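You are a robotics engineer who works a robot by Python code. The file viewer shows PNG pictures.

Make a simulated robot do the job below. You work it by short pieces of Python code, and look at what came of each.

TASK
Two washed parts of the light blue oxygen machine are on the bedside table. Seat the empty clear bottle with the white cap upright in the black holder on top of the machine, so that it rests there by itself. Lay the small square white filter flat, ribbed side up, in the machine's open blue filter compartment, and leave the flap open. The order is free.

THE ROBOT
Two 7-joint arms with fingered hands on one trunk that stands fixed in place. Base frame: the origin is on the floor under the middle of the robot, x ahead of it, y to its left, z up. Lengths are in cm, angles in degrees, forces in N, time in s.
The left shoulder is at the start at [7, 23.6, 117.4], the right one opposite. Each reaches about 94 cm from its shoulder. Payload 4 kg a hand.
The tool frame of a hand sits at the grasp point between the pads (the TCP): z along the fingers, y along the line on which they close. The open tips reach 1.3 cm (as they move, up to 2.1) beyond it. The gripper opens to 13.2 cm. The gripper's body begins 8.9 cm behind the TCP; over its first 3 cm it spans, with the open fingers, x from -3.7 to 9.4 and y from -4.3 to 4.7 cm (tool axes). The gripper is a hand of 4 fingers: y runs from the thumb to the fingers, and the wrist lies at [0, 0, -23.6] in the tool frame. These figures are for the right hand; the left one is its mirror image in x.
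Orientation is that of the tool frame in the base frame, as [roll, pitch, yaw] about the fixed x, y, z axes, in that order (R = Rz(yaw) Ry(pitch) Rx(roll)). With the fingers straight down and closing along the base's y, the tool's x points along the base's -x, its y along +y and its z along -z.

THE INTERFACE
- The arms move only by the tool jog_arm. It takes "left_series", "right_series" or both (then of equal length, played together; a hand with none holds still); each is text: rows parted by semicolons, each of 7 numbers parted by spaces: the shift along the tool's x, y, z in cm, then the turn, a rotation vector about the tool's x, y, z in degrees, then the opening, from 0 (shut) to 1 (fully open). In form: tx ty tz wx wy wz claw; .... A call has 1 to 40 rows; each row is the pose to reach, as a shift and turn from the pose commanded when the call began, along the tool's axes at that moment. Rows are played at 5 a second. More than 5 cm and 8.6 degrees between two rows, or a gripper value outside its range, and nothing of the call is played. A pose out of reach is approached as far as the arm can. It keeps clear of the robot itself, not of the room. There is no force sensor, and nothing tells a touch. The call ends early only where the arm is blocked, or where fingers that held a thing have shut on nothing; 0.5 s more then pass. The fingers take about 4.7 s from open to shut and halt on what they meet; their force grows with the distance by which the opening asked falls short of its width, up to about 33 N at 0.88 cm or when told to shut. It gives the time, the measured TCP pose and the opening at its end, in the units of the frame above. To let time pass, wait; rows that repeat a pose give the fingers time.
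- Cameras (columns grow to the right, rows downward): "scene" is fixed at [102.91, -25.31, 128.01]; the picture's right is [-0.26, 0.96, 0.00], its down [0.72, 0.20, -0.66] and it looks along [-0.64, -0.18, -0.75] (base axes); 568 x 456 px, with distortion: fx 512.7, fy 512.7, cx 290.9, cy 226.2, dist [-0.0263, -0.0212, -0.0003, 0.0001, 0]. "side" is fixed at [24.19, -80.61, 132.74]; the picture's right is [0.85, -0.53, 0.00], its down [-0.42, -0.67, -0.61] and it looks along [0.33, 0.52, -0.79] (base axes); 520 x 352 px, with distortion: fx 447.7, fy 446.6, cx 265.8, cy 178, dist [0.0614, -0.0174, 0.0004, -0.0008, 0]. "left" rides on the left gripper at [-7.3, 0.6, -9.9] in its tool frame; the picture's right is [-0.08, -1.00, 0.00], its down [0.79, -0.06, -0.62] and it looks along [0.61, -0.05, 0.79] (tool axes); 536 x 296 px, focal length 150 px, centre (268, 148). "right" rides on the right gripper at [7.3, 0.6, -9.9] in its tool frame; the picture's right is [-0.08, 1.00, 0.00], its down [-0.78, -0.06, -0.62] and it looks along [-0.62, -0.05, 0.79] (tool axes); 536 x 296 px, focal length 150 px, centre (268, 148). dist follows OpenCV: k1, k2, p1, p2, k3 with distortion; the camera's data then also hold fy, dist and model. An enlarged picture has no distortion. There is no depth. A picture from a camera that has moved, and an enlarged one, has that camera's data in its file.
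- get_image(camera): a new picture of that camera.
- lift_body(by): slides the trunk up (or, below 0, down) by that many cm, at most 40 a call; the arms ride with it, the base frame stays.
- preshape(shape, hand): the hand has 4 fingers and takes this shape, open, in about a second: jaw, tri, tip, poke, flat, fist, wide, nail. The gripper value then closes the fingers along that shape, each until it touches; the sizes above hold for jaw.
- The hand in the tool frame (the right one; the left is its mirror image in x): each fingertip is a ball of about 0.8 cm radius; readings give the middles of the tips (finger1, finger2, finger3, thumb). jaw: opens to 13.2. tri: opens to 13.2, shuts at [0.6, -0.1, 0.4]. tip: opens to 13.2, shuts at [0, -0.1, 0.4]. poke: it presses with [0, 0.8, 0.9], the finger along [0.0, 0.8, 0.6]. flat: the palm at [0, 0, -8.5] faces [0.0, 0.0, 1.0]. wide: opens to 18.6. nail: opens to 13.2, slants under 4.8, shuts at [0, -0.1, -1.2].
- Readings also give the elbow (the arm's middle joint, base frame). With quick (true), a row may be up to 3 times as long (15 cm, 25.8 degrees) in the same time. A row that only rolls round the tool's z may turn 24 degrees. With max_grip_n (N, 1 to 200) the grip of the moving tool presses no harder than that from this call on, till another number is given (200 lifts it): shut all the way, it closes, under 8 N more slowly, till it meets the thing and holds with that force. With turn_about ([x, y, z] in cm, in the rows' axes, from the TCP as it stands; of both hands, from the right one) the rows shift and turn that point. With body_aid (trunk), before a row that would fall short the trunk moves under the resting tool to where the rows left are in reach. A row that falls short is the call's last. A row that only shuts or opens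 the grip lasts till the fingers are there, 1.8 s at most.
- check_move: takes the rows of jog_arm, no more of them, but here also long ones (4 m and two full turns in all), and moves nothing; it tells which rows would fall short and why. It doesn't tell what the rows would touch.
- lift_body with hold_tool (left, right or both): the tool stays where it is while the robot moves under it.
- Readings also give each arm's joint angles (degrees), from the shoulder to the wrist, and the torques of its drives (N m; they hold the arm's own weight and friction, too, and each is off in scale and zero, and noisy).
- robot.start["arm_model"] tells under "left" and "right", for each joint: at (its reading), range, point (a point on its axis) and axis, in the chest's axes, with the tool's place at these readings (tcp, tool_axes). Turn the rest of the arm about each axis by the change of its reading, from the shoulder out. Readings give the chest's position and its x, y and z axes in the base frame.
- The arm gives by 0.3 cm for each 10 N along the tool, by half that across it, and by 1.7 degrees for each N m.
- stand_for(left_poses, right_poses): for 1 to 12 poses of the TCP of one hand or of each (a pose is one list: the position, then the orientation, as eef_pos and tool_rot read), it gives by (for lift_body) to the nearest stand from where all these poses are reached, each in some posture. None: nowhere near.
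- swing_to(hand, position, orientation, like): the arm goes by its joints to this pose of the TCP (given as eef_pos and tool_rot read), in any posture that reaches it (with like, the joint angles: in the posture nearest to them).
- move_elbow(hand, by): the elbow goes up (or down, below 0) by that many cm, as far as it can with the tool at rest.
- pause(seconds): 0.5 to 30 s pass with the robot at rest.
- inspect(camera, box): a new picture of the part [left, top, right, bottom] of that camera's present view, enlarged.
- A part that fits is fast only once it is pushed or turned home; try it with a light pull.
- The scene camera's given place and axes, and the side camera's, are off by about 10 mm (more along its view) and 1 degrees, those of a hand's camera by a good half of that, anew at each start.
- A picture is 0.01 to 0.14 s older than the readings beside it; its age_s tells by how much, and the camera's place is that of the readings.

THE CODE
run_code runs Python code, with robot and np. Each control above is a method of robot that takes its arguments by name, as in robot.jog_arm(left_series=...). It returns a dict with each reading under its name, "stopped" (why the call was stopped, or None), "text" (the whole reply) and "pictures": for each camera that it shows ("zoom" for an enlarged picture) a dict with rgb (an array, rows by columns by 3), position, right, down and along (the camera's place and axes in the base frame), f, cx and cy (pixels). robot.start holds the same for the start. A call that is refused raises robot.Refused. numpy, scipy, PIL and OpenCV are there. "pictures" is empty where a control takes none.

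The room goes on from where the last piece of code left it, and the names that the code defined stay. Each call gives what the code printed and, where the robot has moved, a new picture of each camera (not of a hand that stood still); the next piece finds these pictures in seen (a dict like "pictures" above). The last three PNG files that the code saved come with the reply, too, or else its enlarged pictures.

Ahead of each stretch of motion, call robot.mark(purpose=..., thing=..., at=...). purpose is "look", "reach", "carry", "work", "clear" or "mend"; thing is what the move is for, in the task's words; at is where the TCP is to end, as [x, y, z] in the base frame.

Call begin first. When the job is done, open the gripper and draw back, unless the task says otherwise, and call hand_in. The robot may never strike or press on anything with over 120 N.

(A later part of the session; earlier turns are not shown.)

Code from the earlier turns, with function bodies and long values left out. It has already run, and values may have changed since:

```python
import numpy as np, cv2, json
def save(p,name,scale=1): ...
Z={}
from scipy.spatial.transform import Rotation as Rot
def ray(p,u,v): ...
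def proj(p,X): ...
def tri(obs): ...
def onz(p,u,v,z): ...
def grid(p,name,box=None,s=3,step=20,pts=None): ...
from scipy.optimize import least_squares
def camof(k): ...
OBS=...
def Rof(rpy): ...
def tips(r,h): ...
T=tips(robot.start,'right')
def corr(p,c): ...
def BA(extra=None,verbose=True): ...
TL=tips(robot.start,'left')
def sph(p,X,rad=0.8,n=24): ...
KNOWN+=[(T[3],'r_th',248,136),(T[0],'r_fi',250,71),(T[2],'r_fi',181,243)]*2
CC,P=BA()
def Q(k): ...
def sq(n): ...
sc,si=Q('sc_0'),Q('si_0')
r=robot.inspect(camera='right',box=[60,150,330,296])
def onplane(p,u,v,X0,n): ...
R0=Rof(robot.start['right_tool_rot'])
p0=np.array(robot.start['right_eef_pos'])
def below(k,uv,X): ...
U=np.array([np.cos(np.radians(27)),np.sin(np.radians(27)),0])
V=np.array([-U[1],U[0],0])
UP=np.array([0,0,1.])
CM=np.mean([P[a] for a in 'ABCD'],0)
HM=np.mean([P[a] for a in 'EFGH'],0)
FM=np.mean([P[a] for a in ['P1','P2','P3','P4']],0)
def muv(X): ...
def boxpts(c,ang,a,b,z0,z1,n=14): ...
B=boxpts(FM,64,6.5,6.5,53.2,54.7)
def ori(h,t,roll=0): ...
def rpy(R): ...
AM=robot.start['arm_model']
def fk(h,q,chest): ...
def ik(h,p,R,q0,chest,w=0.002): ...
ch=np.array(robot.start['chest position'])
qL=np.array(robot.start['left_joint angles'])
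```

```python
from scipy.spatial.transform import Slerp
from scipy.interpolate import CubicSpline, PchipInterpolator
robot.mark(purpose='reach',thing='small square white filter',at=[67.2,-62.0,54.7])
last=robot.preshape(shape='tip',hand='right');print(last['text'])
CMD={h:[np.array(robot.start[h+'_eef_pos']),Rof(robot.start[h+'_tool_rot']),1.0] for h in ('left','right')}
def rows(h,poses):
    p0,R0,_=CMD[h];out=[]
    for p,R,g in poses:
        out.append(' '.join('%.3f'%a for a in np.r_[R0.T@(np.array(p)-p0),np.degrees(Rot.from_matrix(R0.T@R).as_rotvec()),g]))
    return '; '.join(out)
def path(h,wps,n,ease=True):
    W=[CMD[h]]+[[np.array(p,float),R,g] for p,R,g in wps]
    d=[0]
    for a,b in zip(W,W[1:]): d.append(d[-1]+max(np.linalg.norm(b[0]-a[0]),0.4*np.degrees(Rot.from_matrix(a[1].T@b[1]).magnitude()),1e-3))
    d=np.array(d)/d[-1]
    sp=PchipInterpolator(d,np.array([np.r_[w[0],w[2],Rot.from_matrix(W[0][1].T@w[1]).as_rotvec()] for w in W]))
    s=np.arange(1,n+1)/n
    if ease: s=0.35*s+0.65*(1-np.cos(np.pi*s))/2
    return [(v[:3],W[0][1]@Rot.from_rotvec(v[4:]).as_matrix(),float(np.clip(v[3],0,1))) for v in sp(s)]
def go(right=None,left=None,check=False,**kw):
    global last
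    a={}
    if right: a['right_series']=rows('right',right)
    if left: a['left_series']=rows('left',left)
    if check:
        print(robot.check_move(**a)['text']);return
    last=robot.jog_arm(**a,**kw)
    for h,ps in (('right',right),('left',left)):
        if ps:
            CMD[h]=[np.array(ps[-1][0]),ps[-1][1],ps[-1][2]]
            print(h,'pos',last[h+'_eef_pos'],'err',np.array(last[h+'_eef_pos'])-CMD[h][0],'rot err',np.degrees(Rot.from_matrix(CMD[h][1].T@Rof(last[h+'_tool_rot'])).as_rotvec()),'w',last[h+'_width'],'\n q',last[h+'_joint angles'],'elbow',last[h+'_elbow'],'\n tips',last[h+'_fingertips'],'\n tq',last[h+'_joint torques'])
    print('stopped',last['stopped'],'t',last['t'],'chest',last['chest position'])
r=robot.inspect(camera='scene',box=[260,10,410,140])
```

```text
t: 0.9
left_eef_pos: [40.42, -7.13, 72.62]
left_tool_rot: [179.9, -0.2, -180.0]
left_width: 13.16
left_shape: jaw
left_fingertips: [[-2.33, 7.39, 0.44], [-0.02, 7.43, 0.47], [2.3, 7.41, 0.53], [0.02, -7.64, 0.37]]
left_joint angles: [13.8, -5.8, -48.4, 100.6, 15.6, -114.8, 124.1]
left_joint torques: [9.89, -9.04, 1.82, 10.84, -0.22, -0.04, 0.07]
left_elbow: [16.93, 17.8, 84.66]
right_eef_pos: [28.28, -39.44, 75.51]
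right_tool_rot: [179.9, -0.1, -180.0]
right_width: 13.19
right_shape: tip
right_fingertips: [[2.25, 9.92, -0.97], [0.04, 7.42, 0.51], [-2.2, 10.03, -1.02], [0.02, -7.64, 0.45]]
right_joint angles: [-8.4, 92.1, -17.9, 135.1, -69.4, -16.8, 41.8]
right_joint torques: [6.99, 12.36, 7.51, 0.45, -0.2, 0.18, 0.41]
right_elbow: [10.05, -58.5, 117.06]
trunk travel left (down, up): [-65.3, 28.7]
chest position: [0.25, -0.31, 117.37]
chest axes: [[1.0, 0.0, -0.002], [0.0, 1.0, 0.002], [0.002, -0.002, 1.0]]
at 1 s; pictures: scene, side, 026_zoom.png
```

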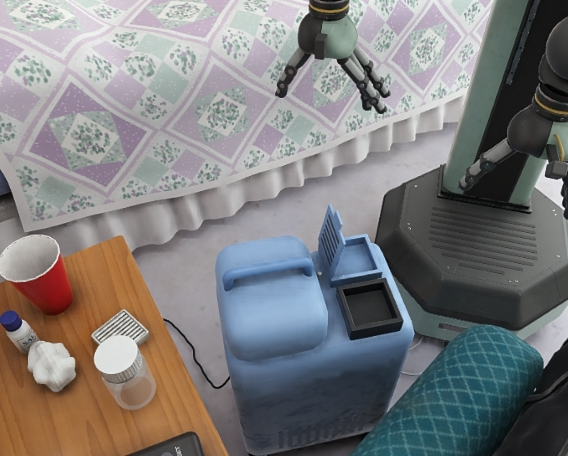

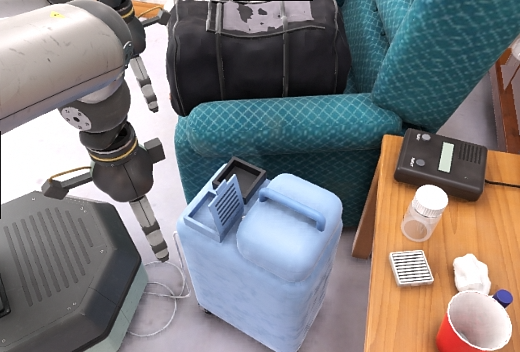

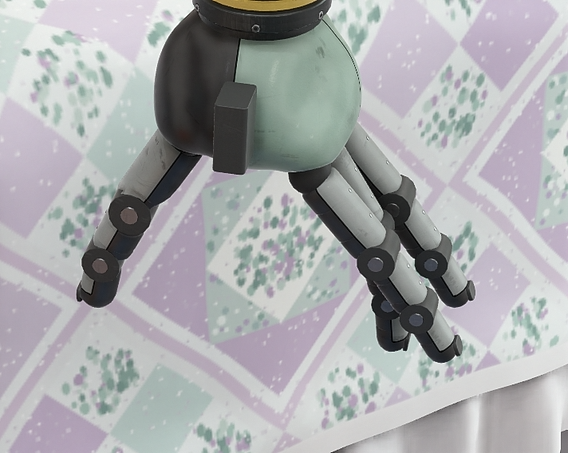

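```python
for uv in [(216,270),(222,330)]: print('hump sc',[muv(onz(sc,*uv,z)) for z in (53,56,58)])
for uv in [(341,215),(312,275),(250,268)]: print('hump si',[muv(onz(si,*uv,z)) for z in (53,56,58)])
H154=np.array([np.cos(np.radians(154)),np.sin(np.radians(154)),0])
RF=ori(154,34)
ball=np.r_[FM[:2],54.28]+1.8*H154
PF=ball-RF@np.array([0,-0.1,0.45]);print(PF)
hov=PF+UP*13+H154*4
pr=path('right',[([47,-51,74.5],ori(166,18),0.8),(hov,RF,0.64)],16)
RL=ori(175,35)
pl=path('left',[([41,8,76],ori(178,18),1),([40,22,80],RL,1)],16)
go(pr,pl,check=True)
q=qL
for p,R,g in pl[::3]:
    q,e=ik('left',p,R,q,ch);print(q.round(0),round(e,2),fk('left',q,ch)[2][3])
```

```text
hump sc [array([ -2.21, -24.11,  53.  ]), array([  0.09, -24.03,  56.  ]), array([  1.62, -23.97,  58.  ])]
hump sc [array([ 10.09, -24.58,  53.  ]), array([ 11.89, -24.48,  56.  ]), array([ 13.08, -24.42,  58.  ])]
hump si [array([ 13.09, -23.88,  53.  ]), array([ 11.11, -24.36,  56.  ]), array([  9.78, -24.68,  58.  ])]
hump si [array([ -2.41, -24.89,  53.  ]), array([ -3.81, -25.34,  56.  ]), array([ -4.75, -25.63,  58.  ])]
hump si [array([ -7.31, -13.8 ,  53.  ]), array([ -8.53, -14.66,  56.  ]), array([ -9.34, -15.23,  58.  ])]
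[ 67.21 -61.85  54.65]
left hand would fall short: row 14, 15, 16 (row 14: joint 4 at its end (1 is at the shoulder); short by 0.6 cm and 1.0 degrees; the last pose is in reach with the trunk moved by 5.0 cm; with body_aid the robot looks for a place from which the rows are in reach)
left fingertips at the last pose, as now bent (base frame): [[42.6, 29.2, 80.9], [40.8, 29.4, 79.6], [38.9, 29.6, 78.2], [39.4, 14.5, 79.7]]
right fingertips at the last pose, as now bent (base frame): [[65.7, -50.0, 67.4], [67.0, -53.5, 67.5], [69.1, -51.7, 70.0], [60.4, -67.0, 67.5]]
[  14.   -5.  -48.  102.   15. -115.  124.] 0.0 [17.18 18.3  84.4 ]
[  11.    3.  -48.  111.   15. -113.  124.] 0.0 [16.02 22.88 83.67]
[   7.   14.  -45.  124.   14. -109.  122.] 0.0 [13.33 29.7  83.63]
[  -2.   25.  -38.  136.   16. -100.  116.] 0.0 [ 8.39 36.4  84.99]
[-16.  28. -26. 143.  24. -89. 100.] 0.0 [ 1.21 38.33 86.34]
[ -3.  39. -47. 144.  84. -85.  59.] 0.83 [ 7.56 43.65 88.91]
at 1 s; pictures: scene, side
```

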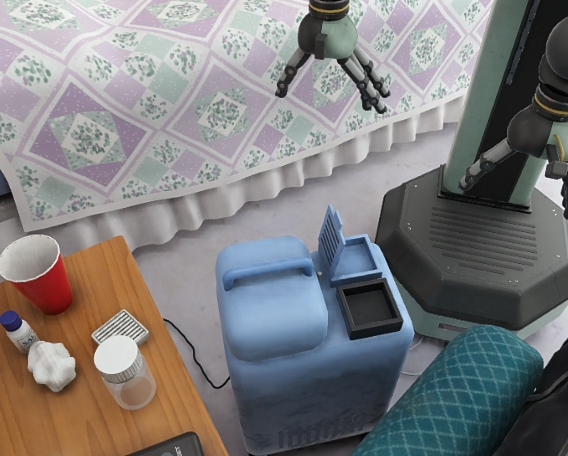

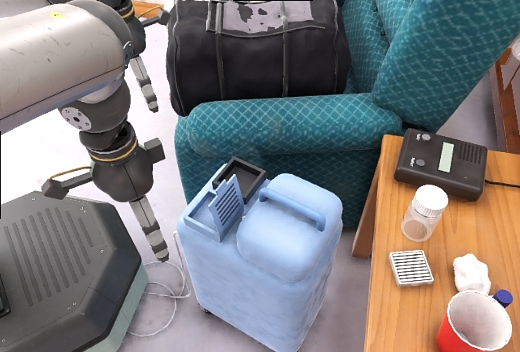

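```python
pl=path('left',[([39,21,73.5],ori(178,25),1)],16)
t=robot.check_move(left_series=rows('left',pl),right_series=rows('right',pr))['text'];print(t)
if 'short' not in t:
    go(pr,pl)
```

```text
every row is in reach
left fingertips at the last pose, as now bent (base frame): [[41.4, 28.4, 74.0], [39.3, 28.4, 73.0], [37.3, 28.5, 72.0], [38.8, 13.4, 73.1]]
right fingertips at the last pose, as now bent (base frame): [[65.7, -50.0, 67.4], [67.0, -53.5, 67.5], [69.1, -51.7, 70.0], [60.4, -67.0, 67.5]]
right pos [63.41, -60.05, 67.86] err [-0.2   0.04  0.21] rot err [-0.04 -0.2   0.08] w 8.34 
 q [25.4, 54.0, -26.8, 65.7, -38.2, -32.9, -7.0] elbow [18.33, -50.83, 99.29] 
 tips [[2.27, 10.31, -1.22], [-0.04, 5.05, 0.5], [-2.29, 10.27, -1.23], [-0.03, -5.15, 0.42]] 
 tq [14.8, 12.62, 8.64, 2.31, 0.73, 0.2, 0.44]
left pos [38.73, 21.15, 73.5] err [-0.27  0.15  0.  ] rot err [ 0.  -0.2  0. ] w 13.16 
 q [-23.4, 17.3, -17.9, 137.8, 26.8, -86.2, 86.0] elbow [-3.76, 32.95, 85.3] 
 tips [[-2.33, 7.39, 0.44], [-0.02, 7.43, 0.47], [2.3, 7.41, 0.53], [0.02, -7.64, 0.37]] 
 tq [1.16, 1.39, 2.31, 11.64, -0.21, 0.43, 0.09]
stopped None t 5.3 chest [0.25, -0.17, 117.35]
at 5 s; pictures: scene, right, left, side
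```

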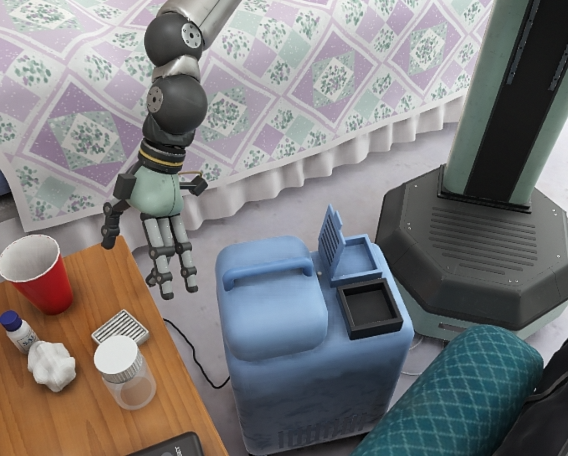

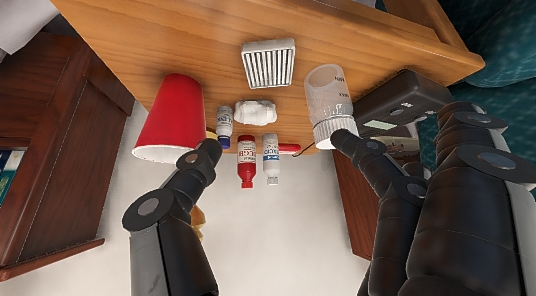

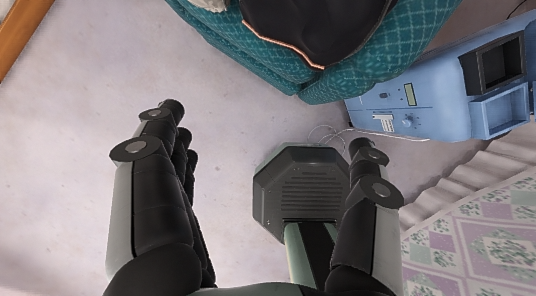

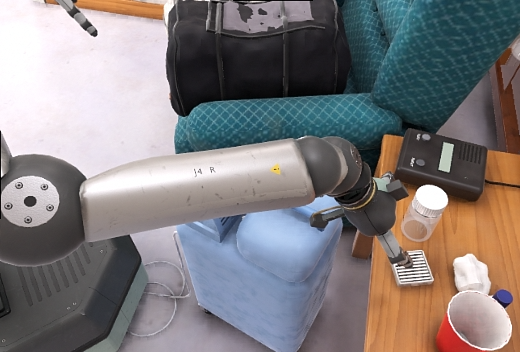

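```python
Z['l_1']=seen['left'];Z['r_1']=seen['right']
print('under left',proj(Z['l_1'],[[39,21,45],[45,21,55],[39,30,45],[39,12,45]]))
print('bag pipe',tri([(Q('l_1'),322,67),(si,166,94)]))
T1=tips(last,'right')
r=robot.inspect(camera='right',box=[225,25,315,100]); Z['r_f1']=r['pictures']['zoom']
r=robot.inspect(camera='scene',box=[85,205,215,310]); Z['sc_h1']=r['pictures']['zoom']
r=robot.inspect(camera='right',box=[270,55,400,160]); Z['r_b1']=r['pictures']['zoom']
def circ(c,r,z,n=24):
    t=np.linspace(0,2*np.pi,n,endpoint=False);return np.stack([c[0]+r*np.cos(t),c[1]+r*np.sin(t),z+0*t],1)
grid(Z['r_f1'],'a.png',[140,30,400,270],4,20,proj(Q('r_f1'),np.r_[B,[P[a] for a in ['P1','P2','P3','P4']]]))
grid(Z['sc_h1'],'b.png',None,2,20,sph(Q('sc_h1'),T1))
grid(Z['r_b1'],'c.png',[150,0,370,296],4,20,proj(Q('r_b1'),np.r_[circ(P['cap'],2.82,64.66),circ(P['cap'],3.05,53.3)]))
```

```text
under left [[265.07 122.21]
 [266.72  93.63]
 [231.1  121.05]
 [298.44 123.35]]
bag pipe (array([50.7 , 10.14, 51.98]), [0.13, 0.13])
at 5 s; pictures: a.png, b.png, c.png
```

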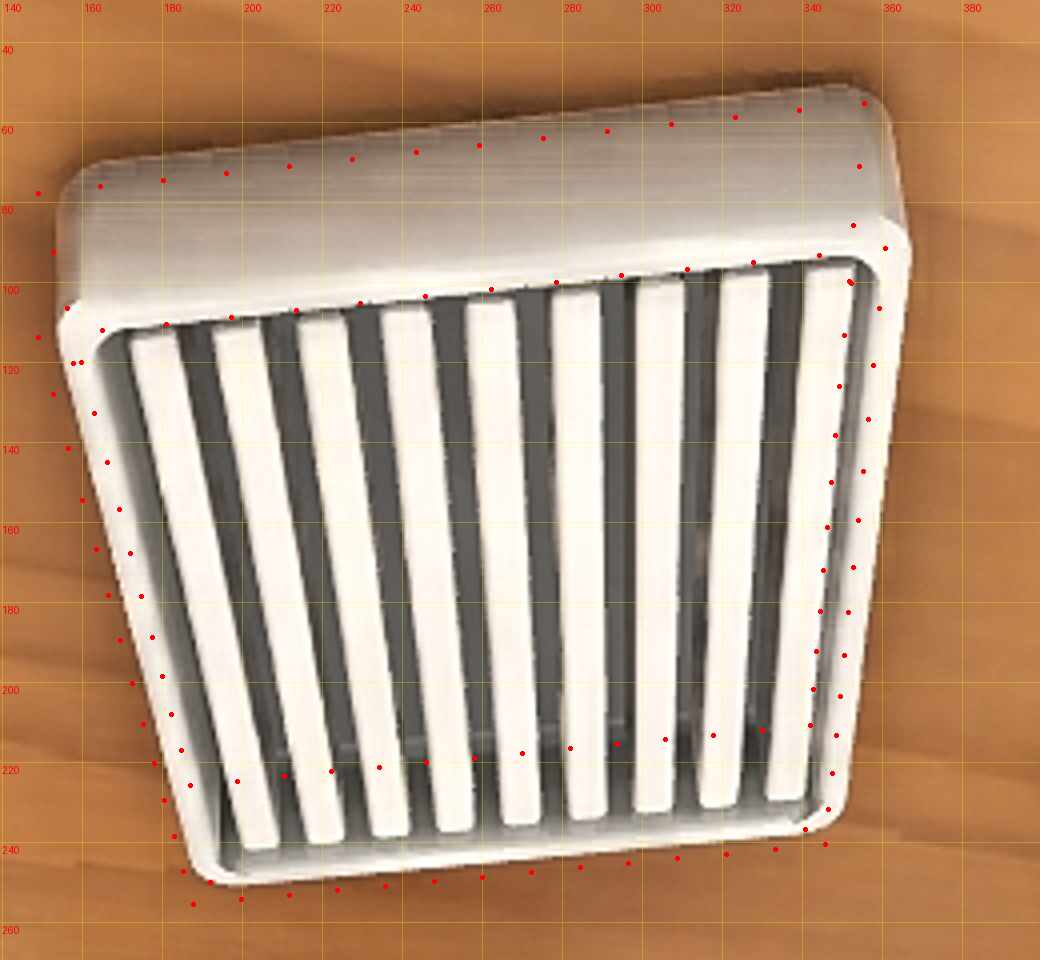

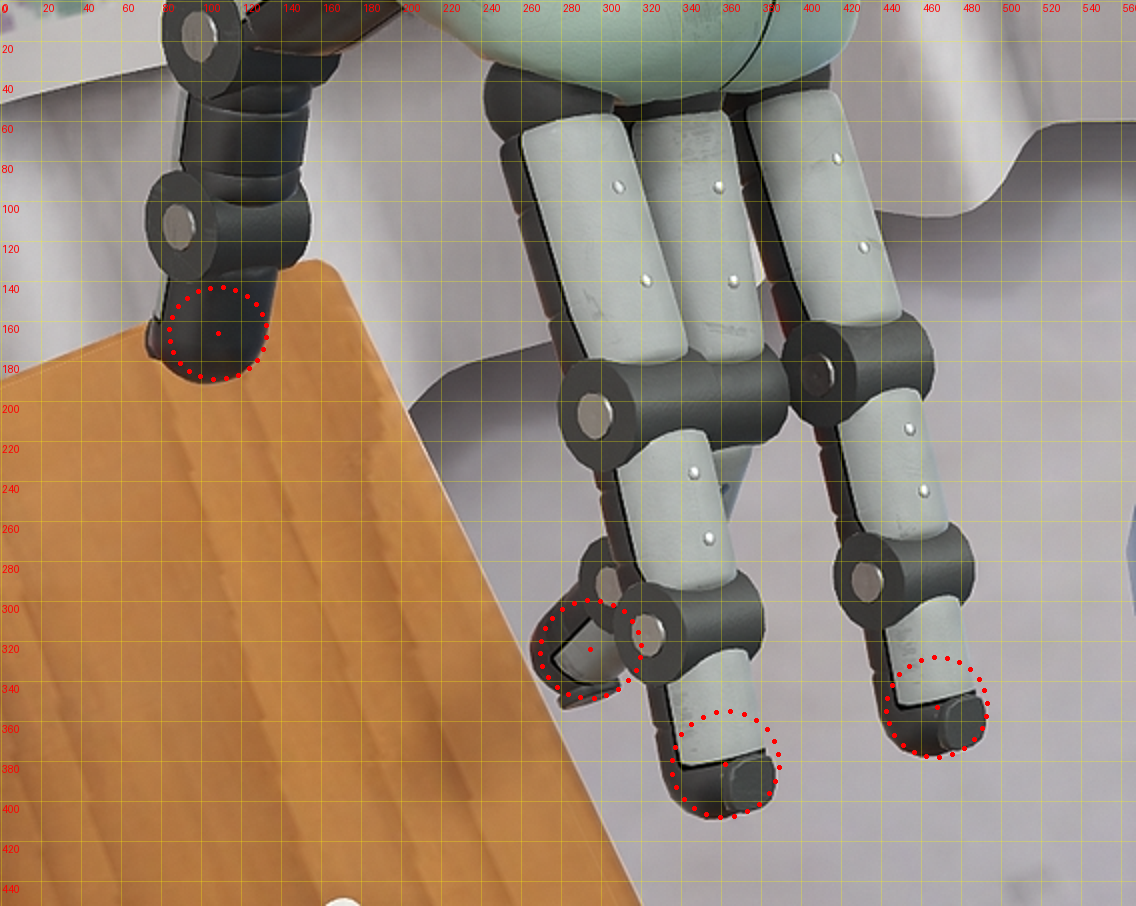

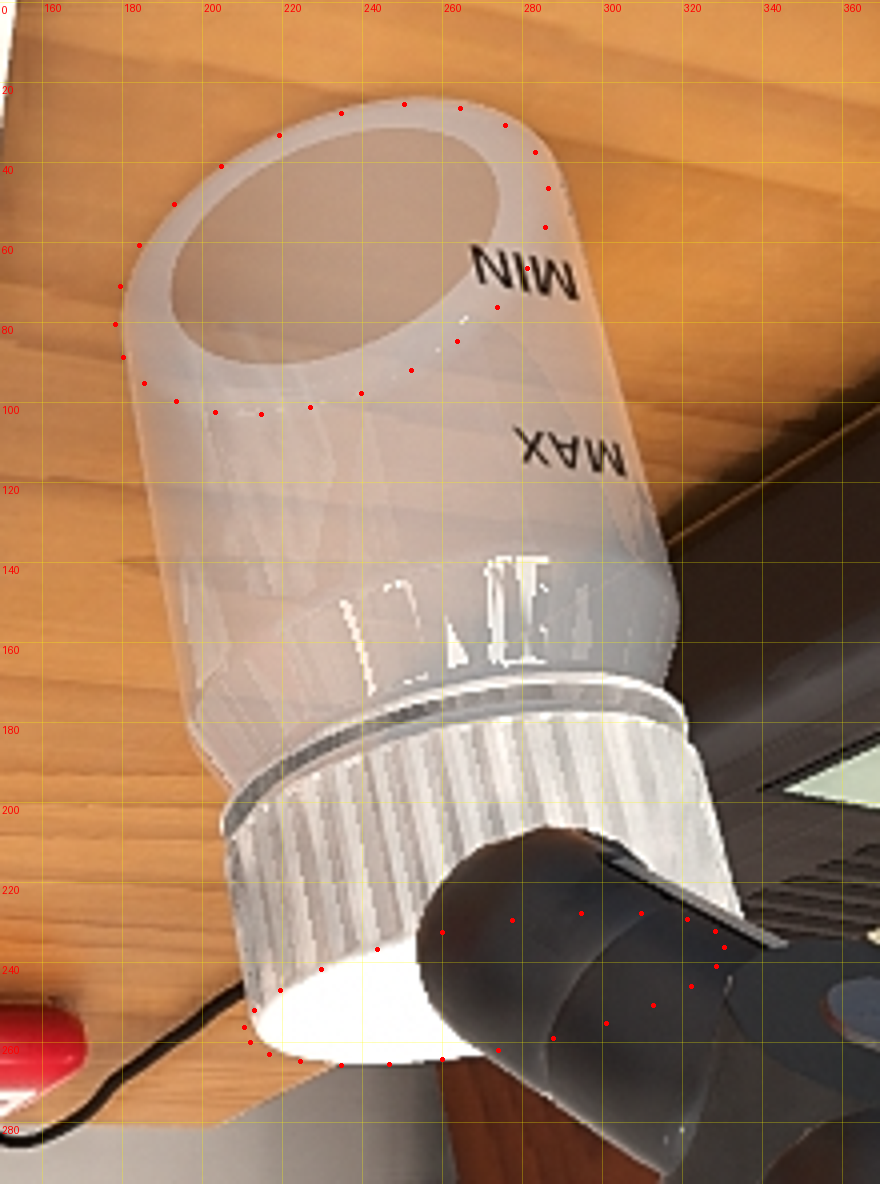

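```python
OBS['P1'].append(('r_f1',164.5,113));OBS['P2'].append(('r_f1',357.5,94.5));OBS['P3'].append(('r_f1',342.5,234));OBS['P4'].append(('r_f1',195,246.5))
OBS['bot'].append(('r_b1',233.5,62.5))
KNOWN+=[(T1[3],'sc_h1',105.5,164),(T1[1],'sc_h1',291,324),(T1[2],'sc_h1',359.5,382),(T1[0],'sc_h1',466,353)]
last=robot.lift_body(by=-25,hold_tool='right');print(last['text'])
T2=tips(last,'right')
r=robot.inspect(camera='right',box=[225,25,315,100]); Z['r_f2']=r['pictures']['zoom']
r=robot.inspect(camera='right',box=[180,110,380,190]); Z['r_h2']=r['pictures']['zoom']
CC,P=BA()
FM=np.mean([P[a] for a in ['P1','P2','P3','P4']],0);sq(['P1','P2','P3','P4'])
B=boxpts(FM,64,6.5,6.5,FM[2]-1.5,FM[2])
grid(Z['r_f2'],'a.png',[140,30,400,270],4,20,proj(Q('r_f2'),np.r_[B,[P[a] for a in ['P1','P2','P3','P4']]]))
grid(Z['r_h2'],'b.png',None,2,20,sph(Q('r_h2'),T2[1])+sph(Q('r_h2'),T2[3],0.93))
```

```text
t: 9.6
left_eef_pos: [38.74, 21.12, 48.5]
left_tool_rot: [-180.0, 25.2, 178.0]
left_width: 13.16
left_shape: jaw
left_fingertips: [[-2.33, 7.39, 0.44], [-0.02, 7.43, 0.47], [2.3, 7.41, 0.53], [0.02, -7.64, 0.37]]
left_joint angles: [-23.6, 16.5, -17.0, 137.9, 25.1, -86.3, 86.7]
left_joint torques: [1.55, 0.67, 2.07, 11.38, -0.18, 0.53, 0.0]
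left_elbow: [-3.58, 32.57, 60.13]
right_eef_pos: [63.4, -60.08, 67.9]
right_tool_rot: [180.0, 34.2, 153.9]
right_width: 8.34
right_shape: tip
right_fingertips: [[2.27, 10.31, -1.22], [-0.04, 5.05, 0.5], [-2.29, 10.27, -1.23], [-0.03, -5.15, 0.42]]
right_joint angles: [45.6, 61.3, -16.0, 78.6, -82.3, -41.4, 15.8]
right_joint torques: [15.56, 9.85, 8.4, 1.99, 0.87, 0.04, 0.39]
right_elbow: [21.39, -53.37, 82.31]
trunk travel left (down, up): [-40.3, 53.7]
chest position: [0.11, -0.12, 92.43]
chest axes: [[1.0, 0.0, -0.002], [0.0, 1.0, 0.0013], [0.002, -0.0013, 1.0]]
  res D l_m [-1.98 -0.06]
  known sc_rh [ 1.   -2.06]
  known sc_rh [1.78 0.17]
  known si_rh [0.63 1.97]
  known sc_lh [-3.22  0.19]
  known sc_lh [1.29 1.96]
  known si_lh [ 2.62 -1.9 ]
  known r_th [-2.22 -4.84]
  known r_fi [1.61 1.94]
  known r_fi [ 2.47 -0.88]
  known r_fi [ 0.13 -2.26]
  known l_rh [-0.58  0.37]
  known l_rh [1.13 0.46]
  known r_th [-2.22 -4.84]
  known r_fi [1.61 1.94]
  known r_fi [ 0.13 -2.26]
  known r_th [-2.22 -4.84]
  known r_fi [1.61 1.94]
  known r_fi [ 0.13 -2.26]
  known sc_h1 [-1.54  0.24]
  known sc_h1 [-0.65 -0.96]
  known sc_h1 [-1.74 -1.33]
  known sc_h1 [-1.96 -0.57]
scene [ 0.02  0.    2.34 -0.03  0.18  0.52]
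side [ 0.5   0.15 -0.51  0.14  0.03 -0.03]
left [-0.09 -0.02  0.52  0.04 -0.39  0.04]
right [-0.66 -0.3   1.14  0.1   0.26  0.69]
A [ 38.03 -28.6   53.13] [0.09 0.08 0.11]
B [ 44.8  -25.11  53.13] [0.09 0.08 0.11]
C [ 48.4  -32.23  53.13] [0.09 0.08 0.11]
D [ 41.6  -35.64  53.14] [0.11 0.16 0.11]
Bf [ 44.77 -25.29  51.37] [0.16 0.18 0.29]
E [ 47.57 -23.81  53.41] [0.09 0.08 0.11]
F [ 54.02 -20.47  53.4 ] [0.1  0.09 0.11]
G [ 57.35 -26.99  53.41] [0.1  0.08 0.11]
H [ 50.89 -30.27  53.41] [0.09 0.07 0.11]
fl1 [ 40.67 -35.12  62.86] [0.08 0.08 0.09]
fl2 [ 48.62 -31.08  62.82] [0.08 0.07 0.09]
pin [ 48.04 -34.94  52.73] [0.09 0.08 0.13]
P1 [ 64.96 -64.03  54.66] [0.09 0.08 0.11]
P2 [ 67.6  -58.64  54.67] [0.09 0.06 0.11]
P3 [ 72.99 -61.28  54.67] [0.12 0.07 0.11]
P4 [ 70.3  -66.64  54.67] [0.09 0.08 0.11]
cap [ 76.47 -56.54  64.62] [0.09 0.07 0.11]
bot [ 76.45 -56.54  53.03] [0.1  0.07 0.13]
['P1', 'P2', 'P3', 'P4'] centre [ 68.96 -62.65  54.67] [(np.float64(6.0), np.float64(63.9)), (np.float64(6.0), np.float64(-26.1)), (np.float64(5.99), np.float64(-116.6)), (np.float64(5.94), np.float64(154.0))]
at 10 s; pictures: scene, left, side, a.png, b.png
```

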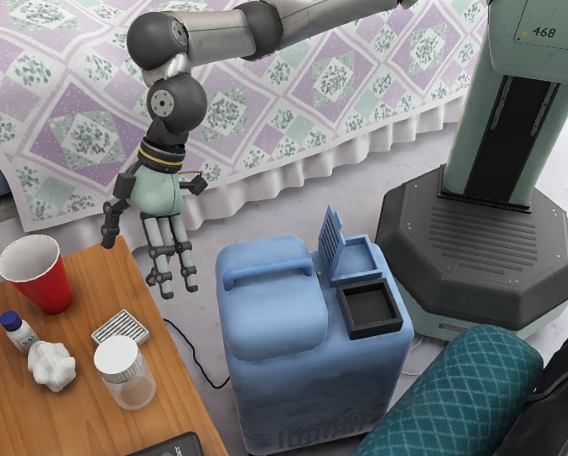

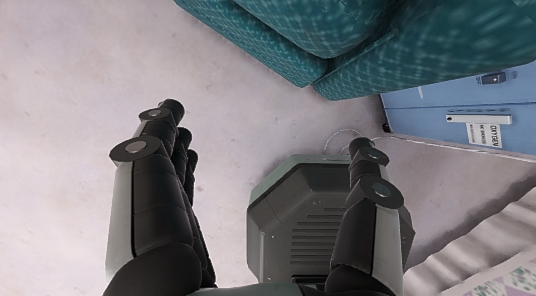

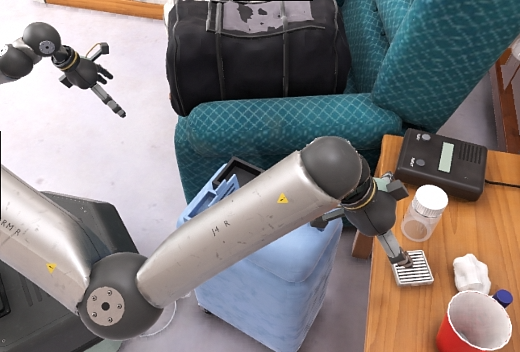

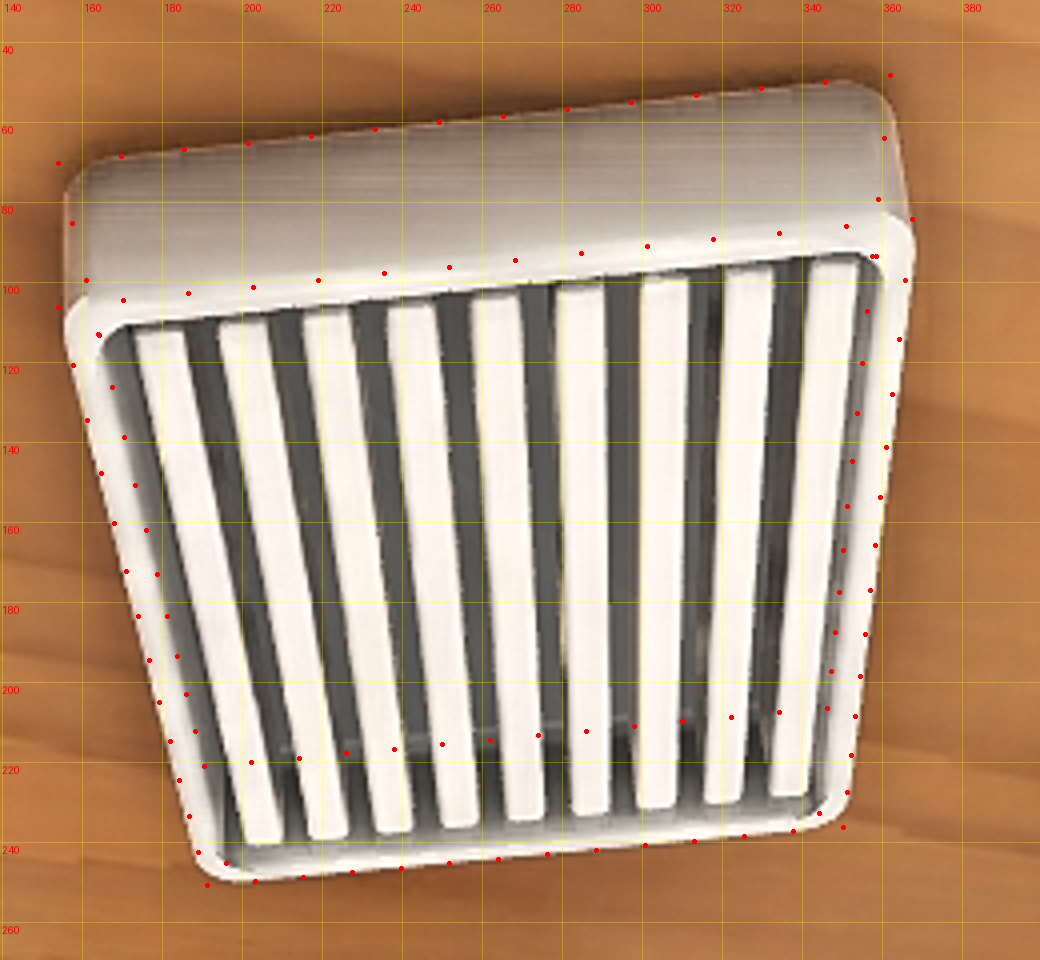

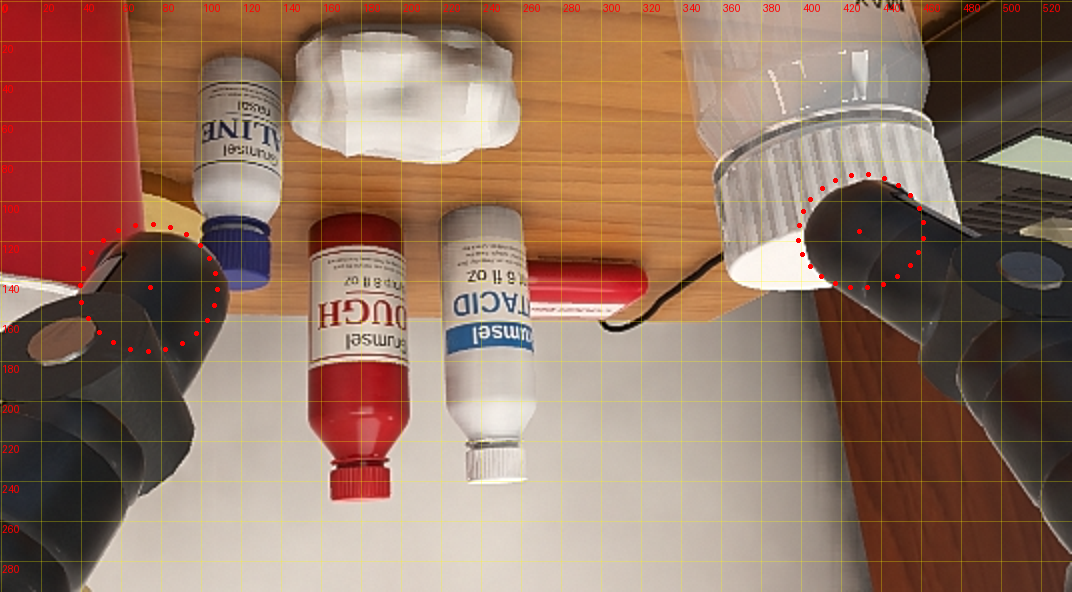

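```python
def rebase(h='right'):
    CMD[h][0]=np.array(last[h+'_eef_pos']);CMD[h][1]=Rof(last[h+'_tool_rot'])
rebase()
CM=np.mean([P[a] for a in 'ABCD'],0);HM=np.mean([P[a] for a in 'EFGH'],0)
ball=np.r_[FM[:2],54.32]+1.7*H154
PF=ball-RF@np.array([0,0,0.46]);print(PF)
pr=path('right',[(PF+UP*5+H154*0.9,RF,0.64),(PF,RF,0.62)],10)
t=robot.check_move(right_series=rows('right',pr))['text'];print(t)
if 'short' not in t:
    go(pr)
    T3=tips(last,'right');print(T3)
    r=robot.inspect(camera='right',box=[185,90,365,200]); Z['r_f3']=r['pictures']['zoom']
    r=robot.inspect(camera='scene',box=[75,280,195,380]); Z['sc_f3']=r['pictures']['zoom']
    r=robot.inspect(camera='side',box=[360,225,470,305]); Z['si_f3']=r['pictures']['zoom']
    grid(Z['r_f3'],'a.png',None,2,0,proj(Q('r_f3'),B))
    grid(Z['sc_f3'],'b.png',None,2,0,sph(Q('sc_f3'),T3))
    grid(Z['si_f3'],'c.png',None,2,0,sph(Q('si_f3'),T3))
```

```text
[ 67.2  -61.79  54.7 ]
every row is in reach
right fingertips at the last pose, as now bent (base frame): [[69.5, -51.3, 54.4], [69.7, -57.4, 54.2], [72.9, -53.0, 56.9], [65.2, -66.5, 54.3]]
right pos [67.26, -61.58, 55.9] err [0.06 0.21 1.2 ] rot err [ 1.47 -0.6  -0.32] w 8.19 
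 q [41.7, 56.5, -27.4, 64.8, -55.6, -38.1, -1.6] elbow [22.53, -51.78, 78.87] 
 tips [[2.27, 10.31, -1.22], [-0.01, 4.88, 0.45], [-2.29, 10.27, -1.23], [0.07, -5.18, 0.24]] 
 tq [8.58, 6.27, 3.85, -1.84, -0.68, 0.71, 0.82]
stopped None t 12.0 chest [-0.02, 0.03, 92.37]
[[ 69.58 -51.22  55.36]
 [ 69.67 -57.34  55.42]
 [ 72.94 -52.88  57.96]
 [ 65.01 -66.25  55.79]]
at 12 s; pictures: scene, right, side, a.png, b.png, c.png
```

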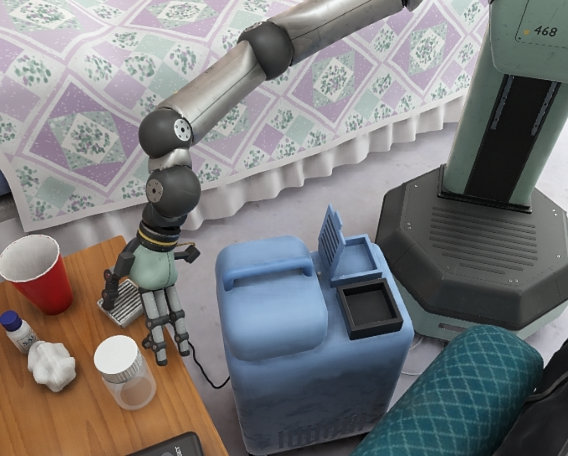

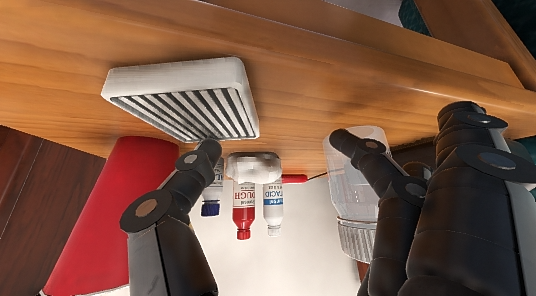

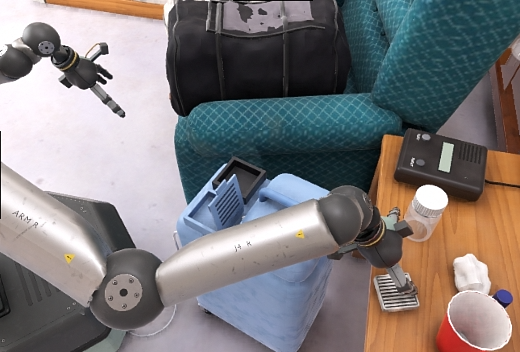

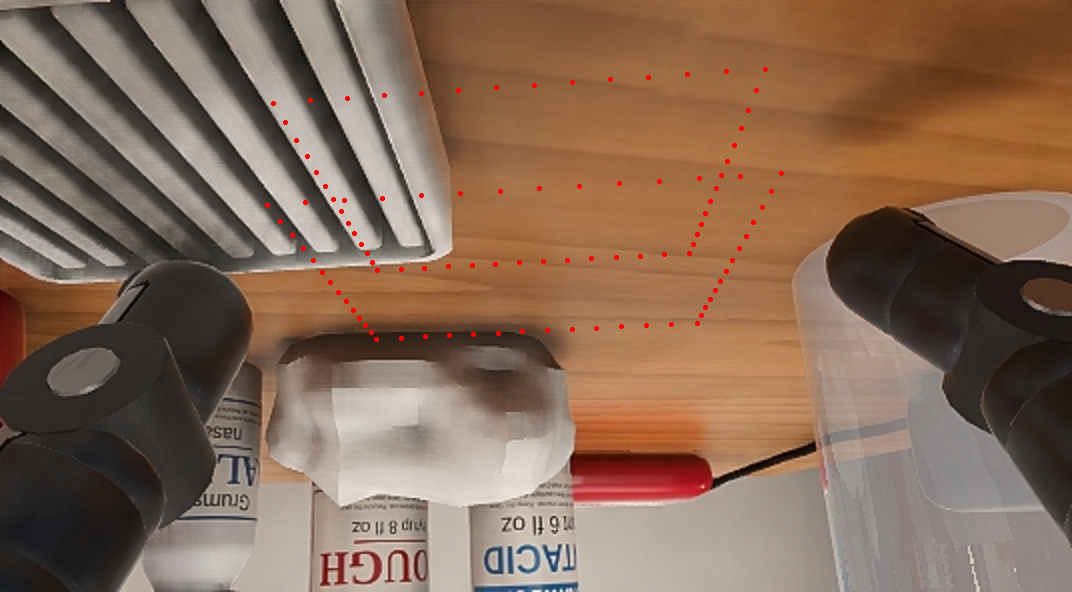

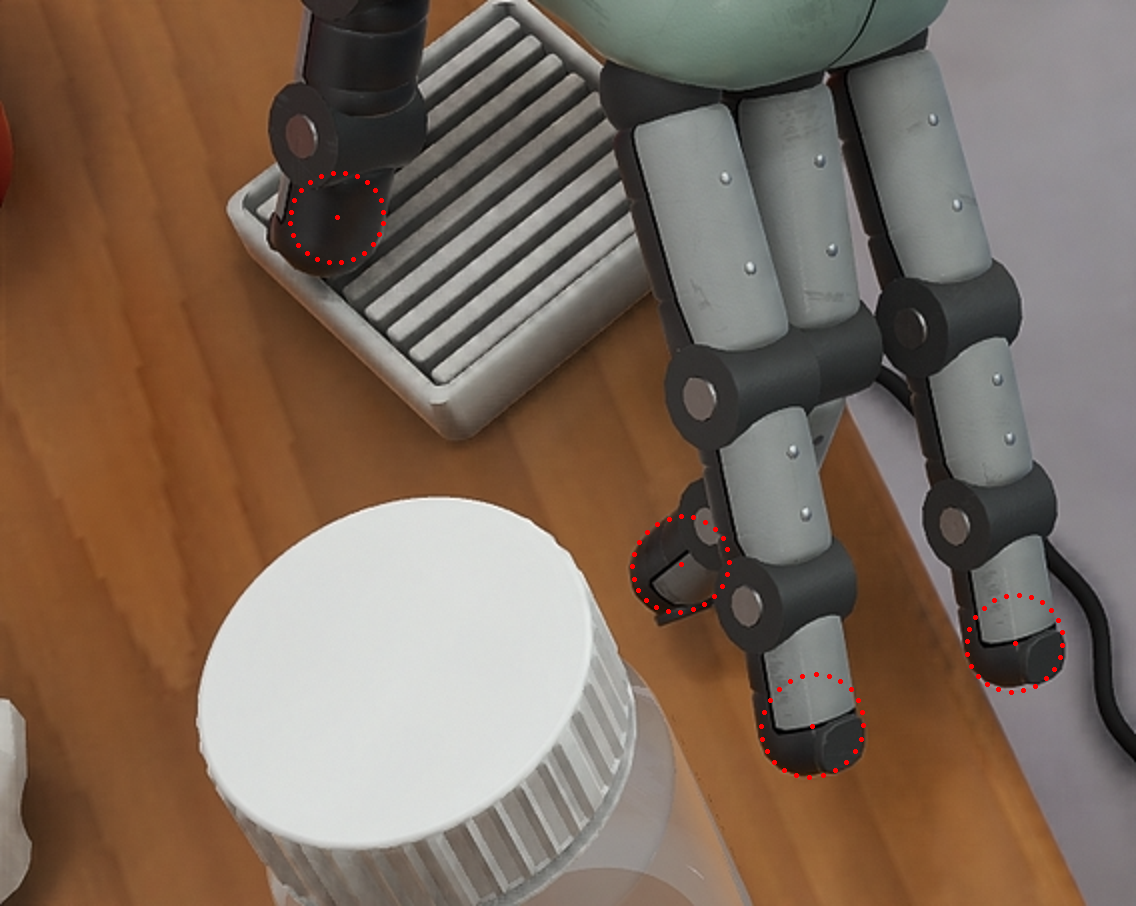

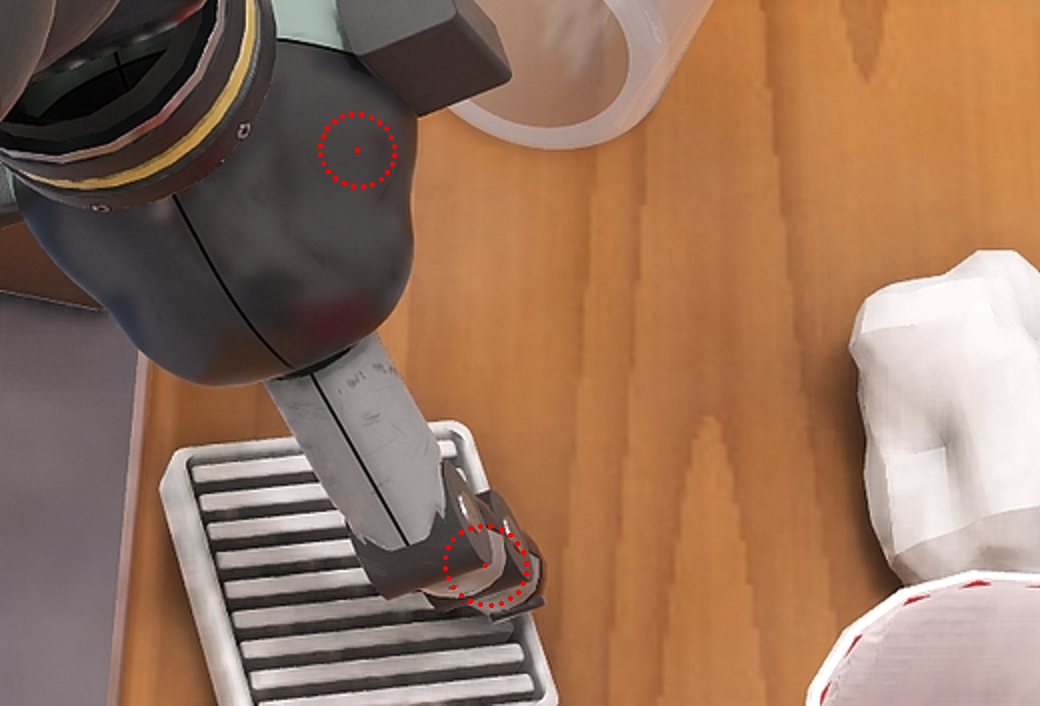

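```python
tgt=PF+UP*4.5
robot.mark(purpose='mend',thing='small square white filter',at=[float(a) for a in tgt])
go(path('right',[(tgt,RF,0.64)],4))
r=robot.inspect(camera='right',box=[90,15,290,135]); Z['r_f4']=r['pictures']['zoom']
r=robot.inspect(camera='scene',box=[80,265,170,337]); Z['sc_f4']=r['pictures']['zoom']
r=robot.inspect(camera='side',box=[355,260,445,322]); Z['si_f4']=r['pictures']['zoom']
grid(Z['r_f4'],'a.png',None,2);grid(Z['sc_f4'],'b.png',None,2);grid(Z['si_f4'],'c.png',None,2)
```

```text
right pos [67.24, -61.75, 59.15] err [ 0.04  0.04 -0.05] rot err [ 0.06 -0.1   0.08] w 8.27 
 q [44.7, 57.7, -25.3, 66.0, -62.4, -38.2, 1.3] elbow [22.96, -52.28, 80.24] 
 tips [[2.27, 10.31, -1.22], [0.0, 5.07, 0.55], [-2.29, 10.27, -1.23], [-0.01, -5.11, 0.45]] 
 tq [17.48, 9.89, 8.9, 2.22, 0.72, 0.04, 0.45]
stopped None t 13.2 chest [0.22, 0.05, 92.33]
at 13 s; pictures: scene, right, side, a.png, b.png, c.png
```

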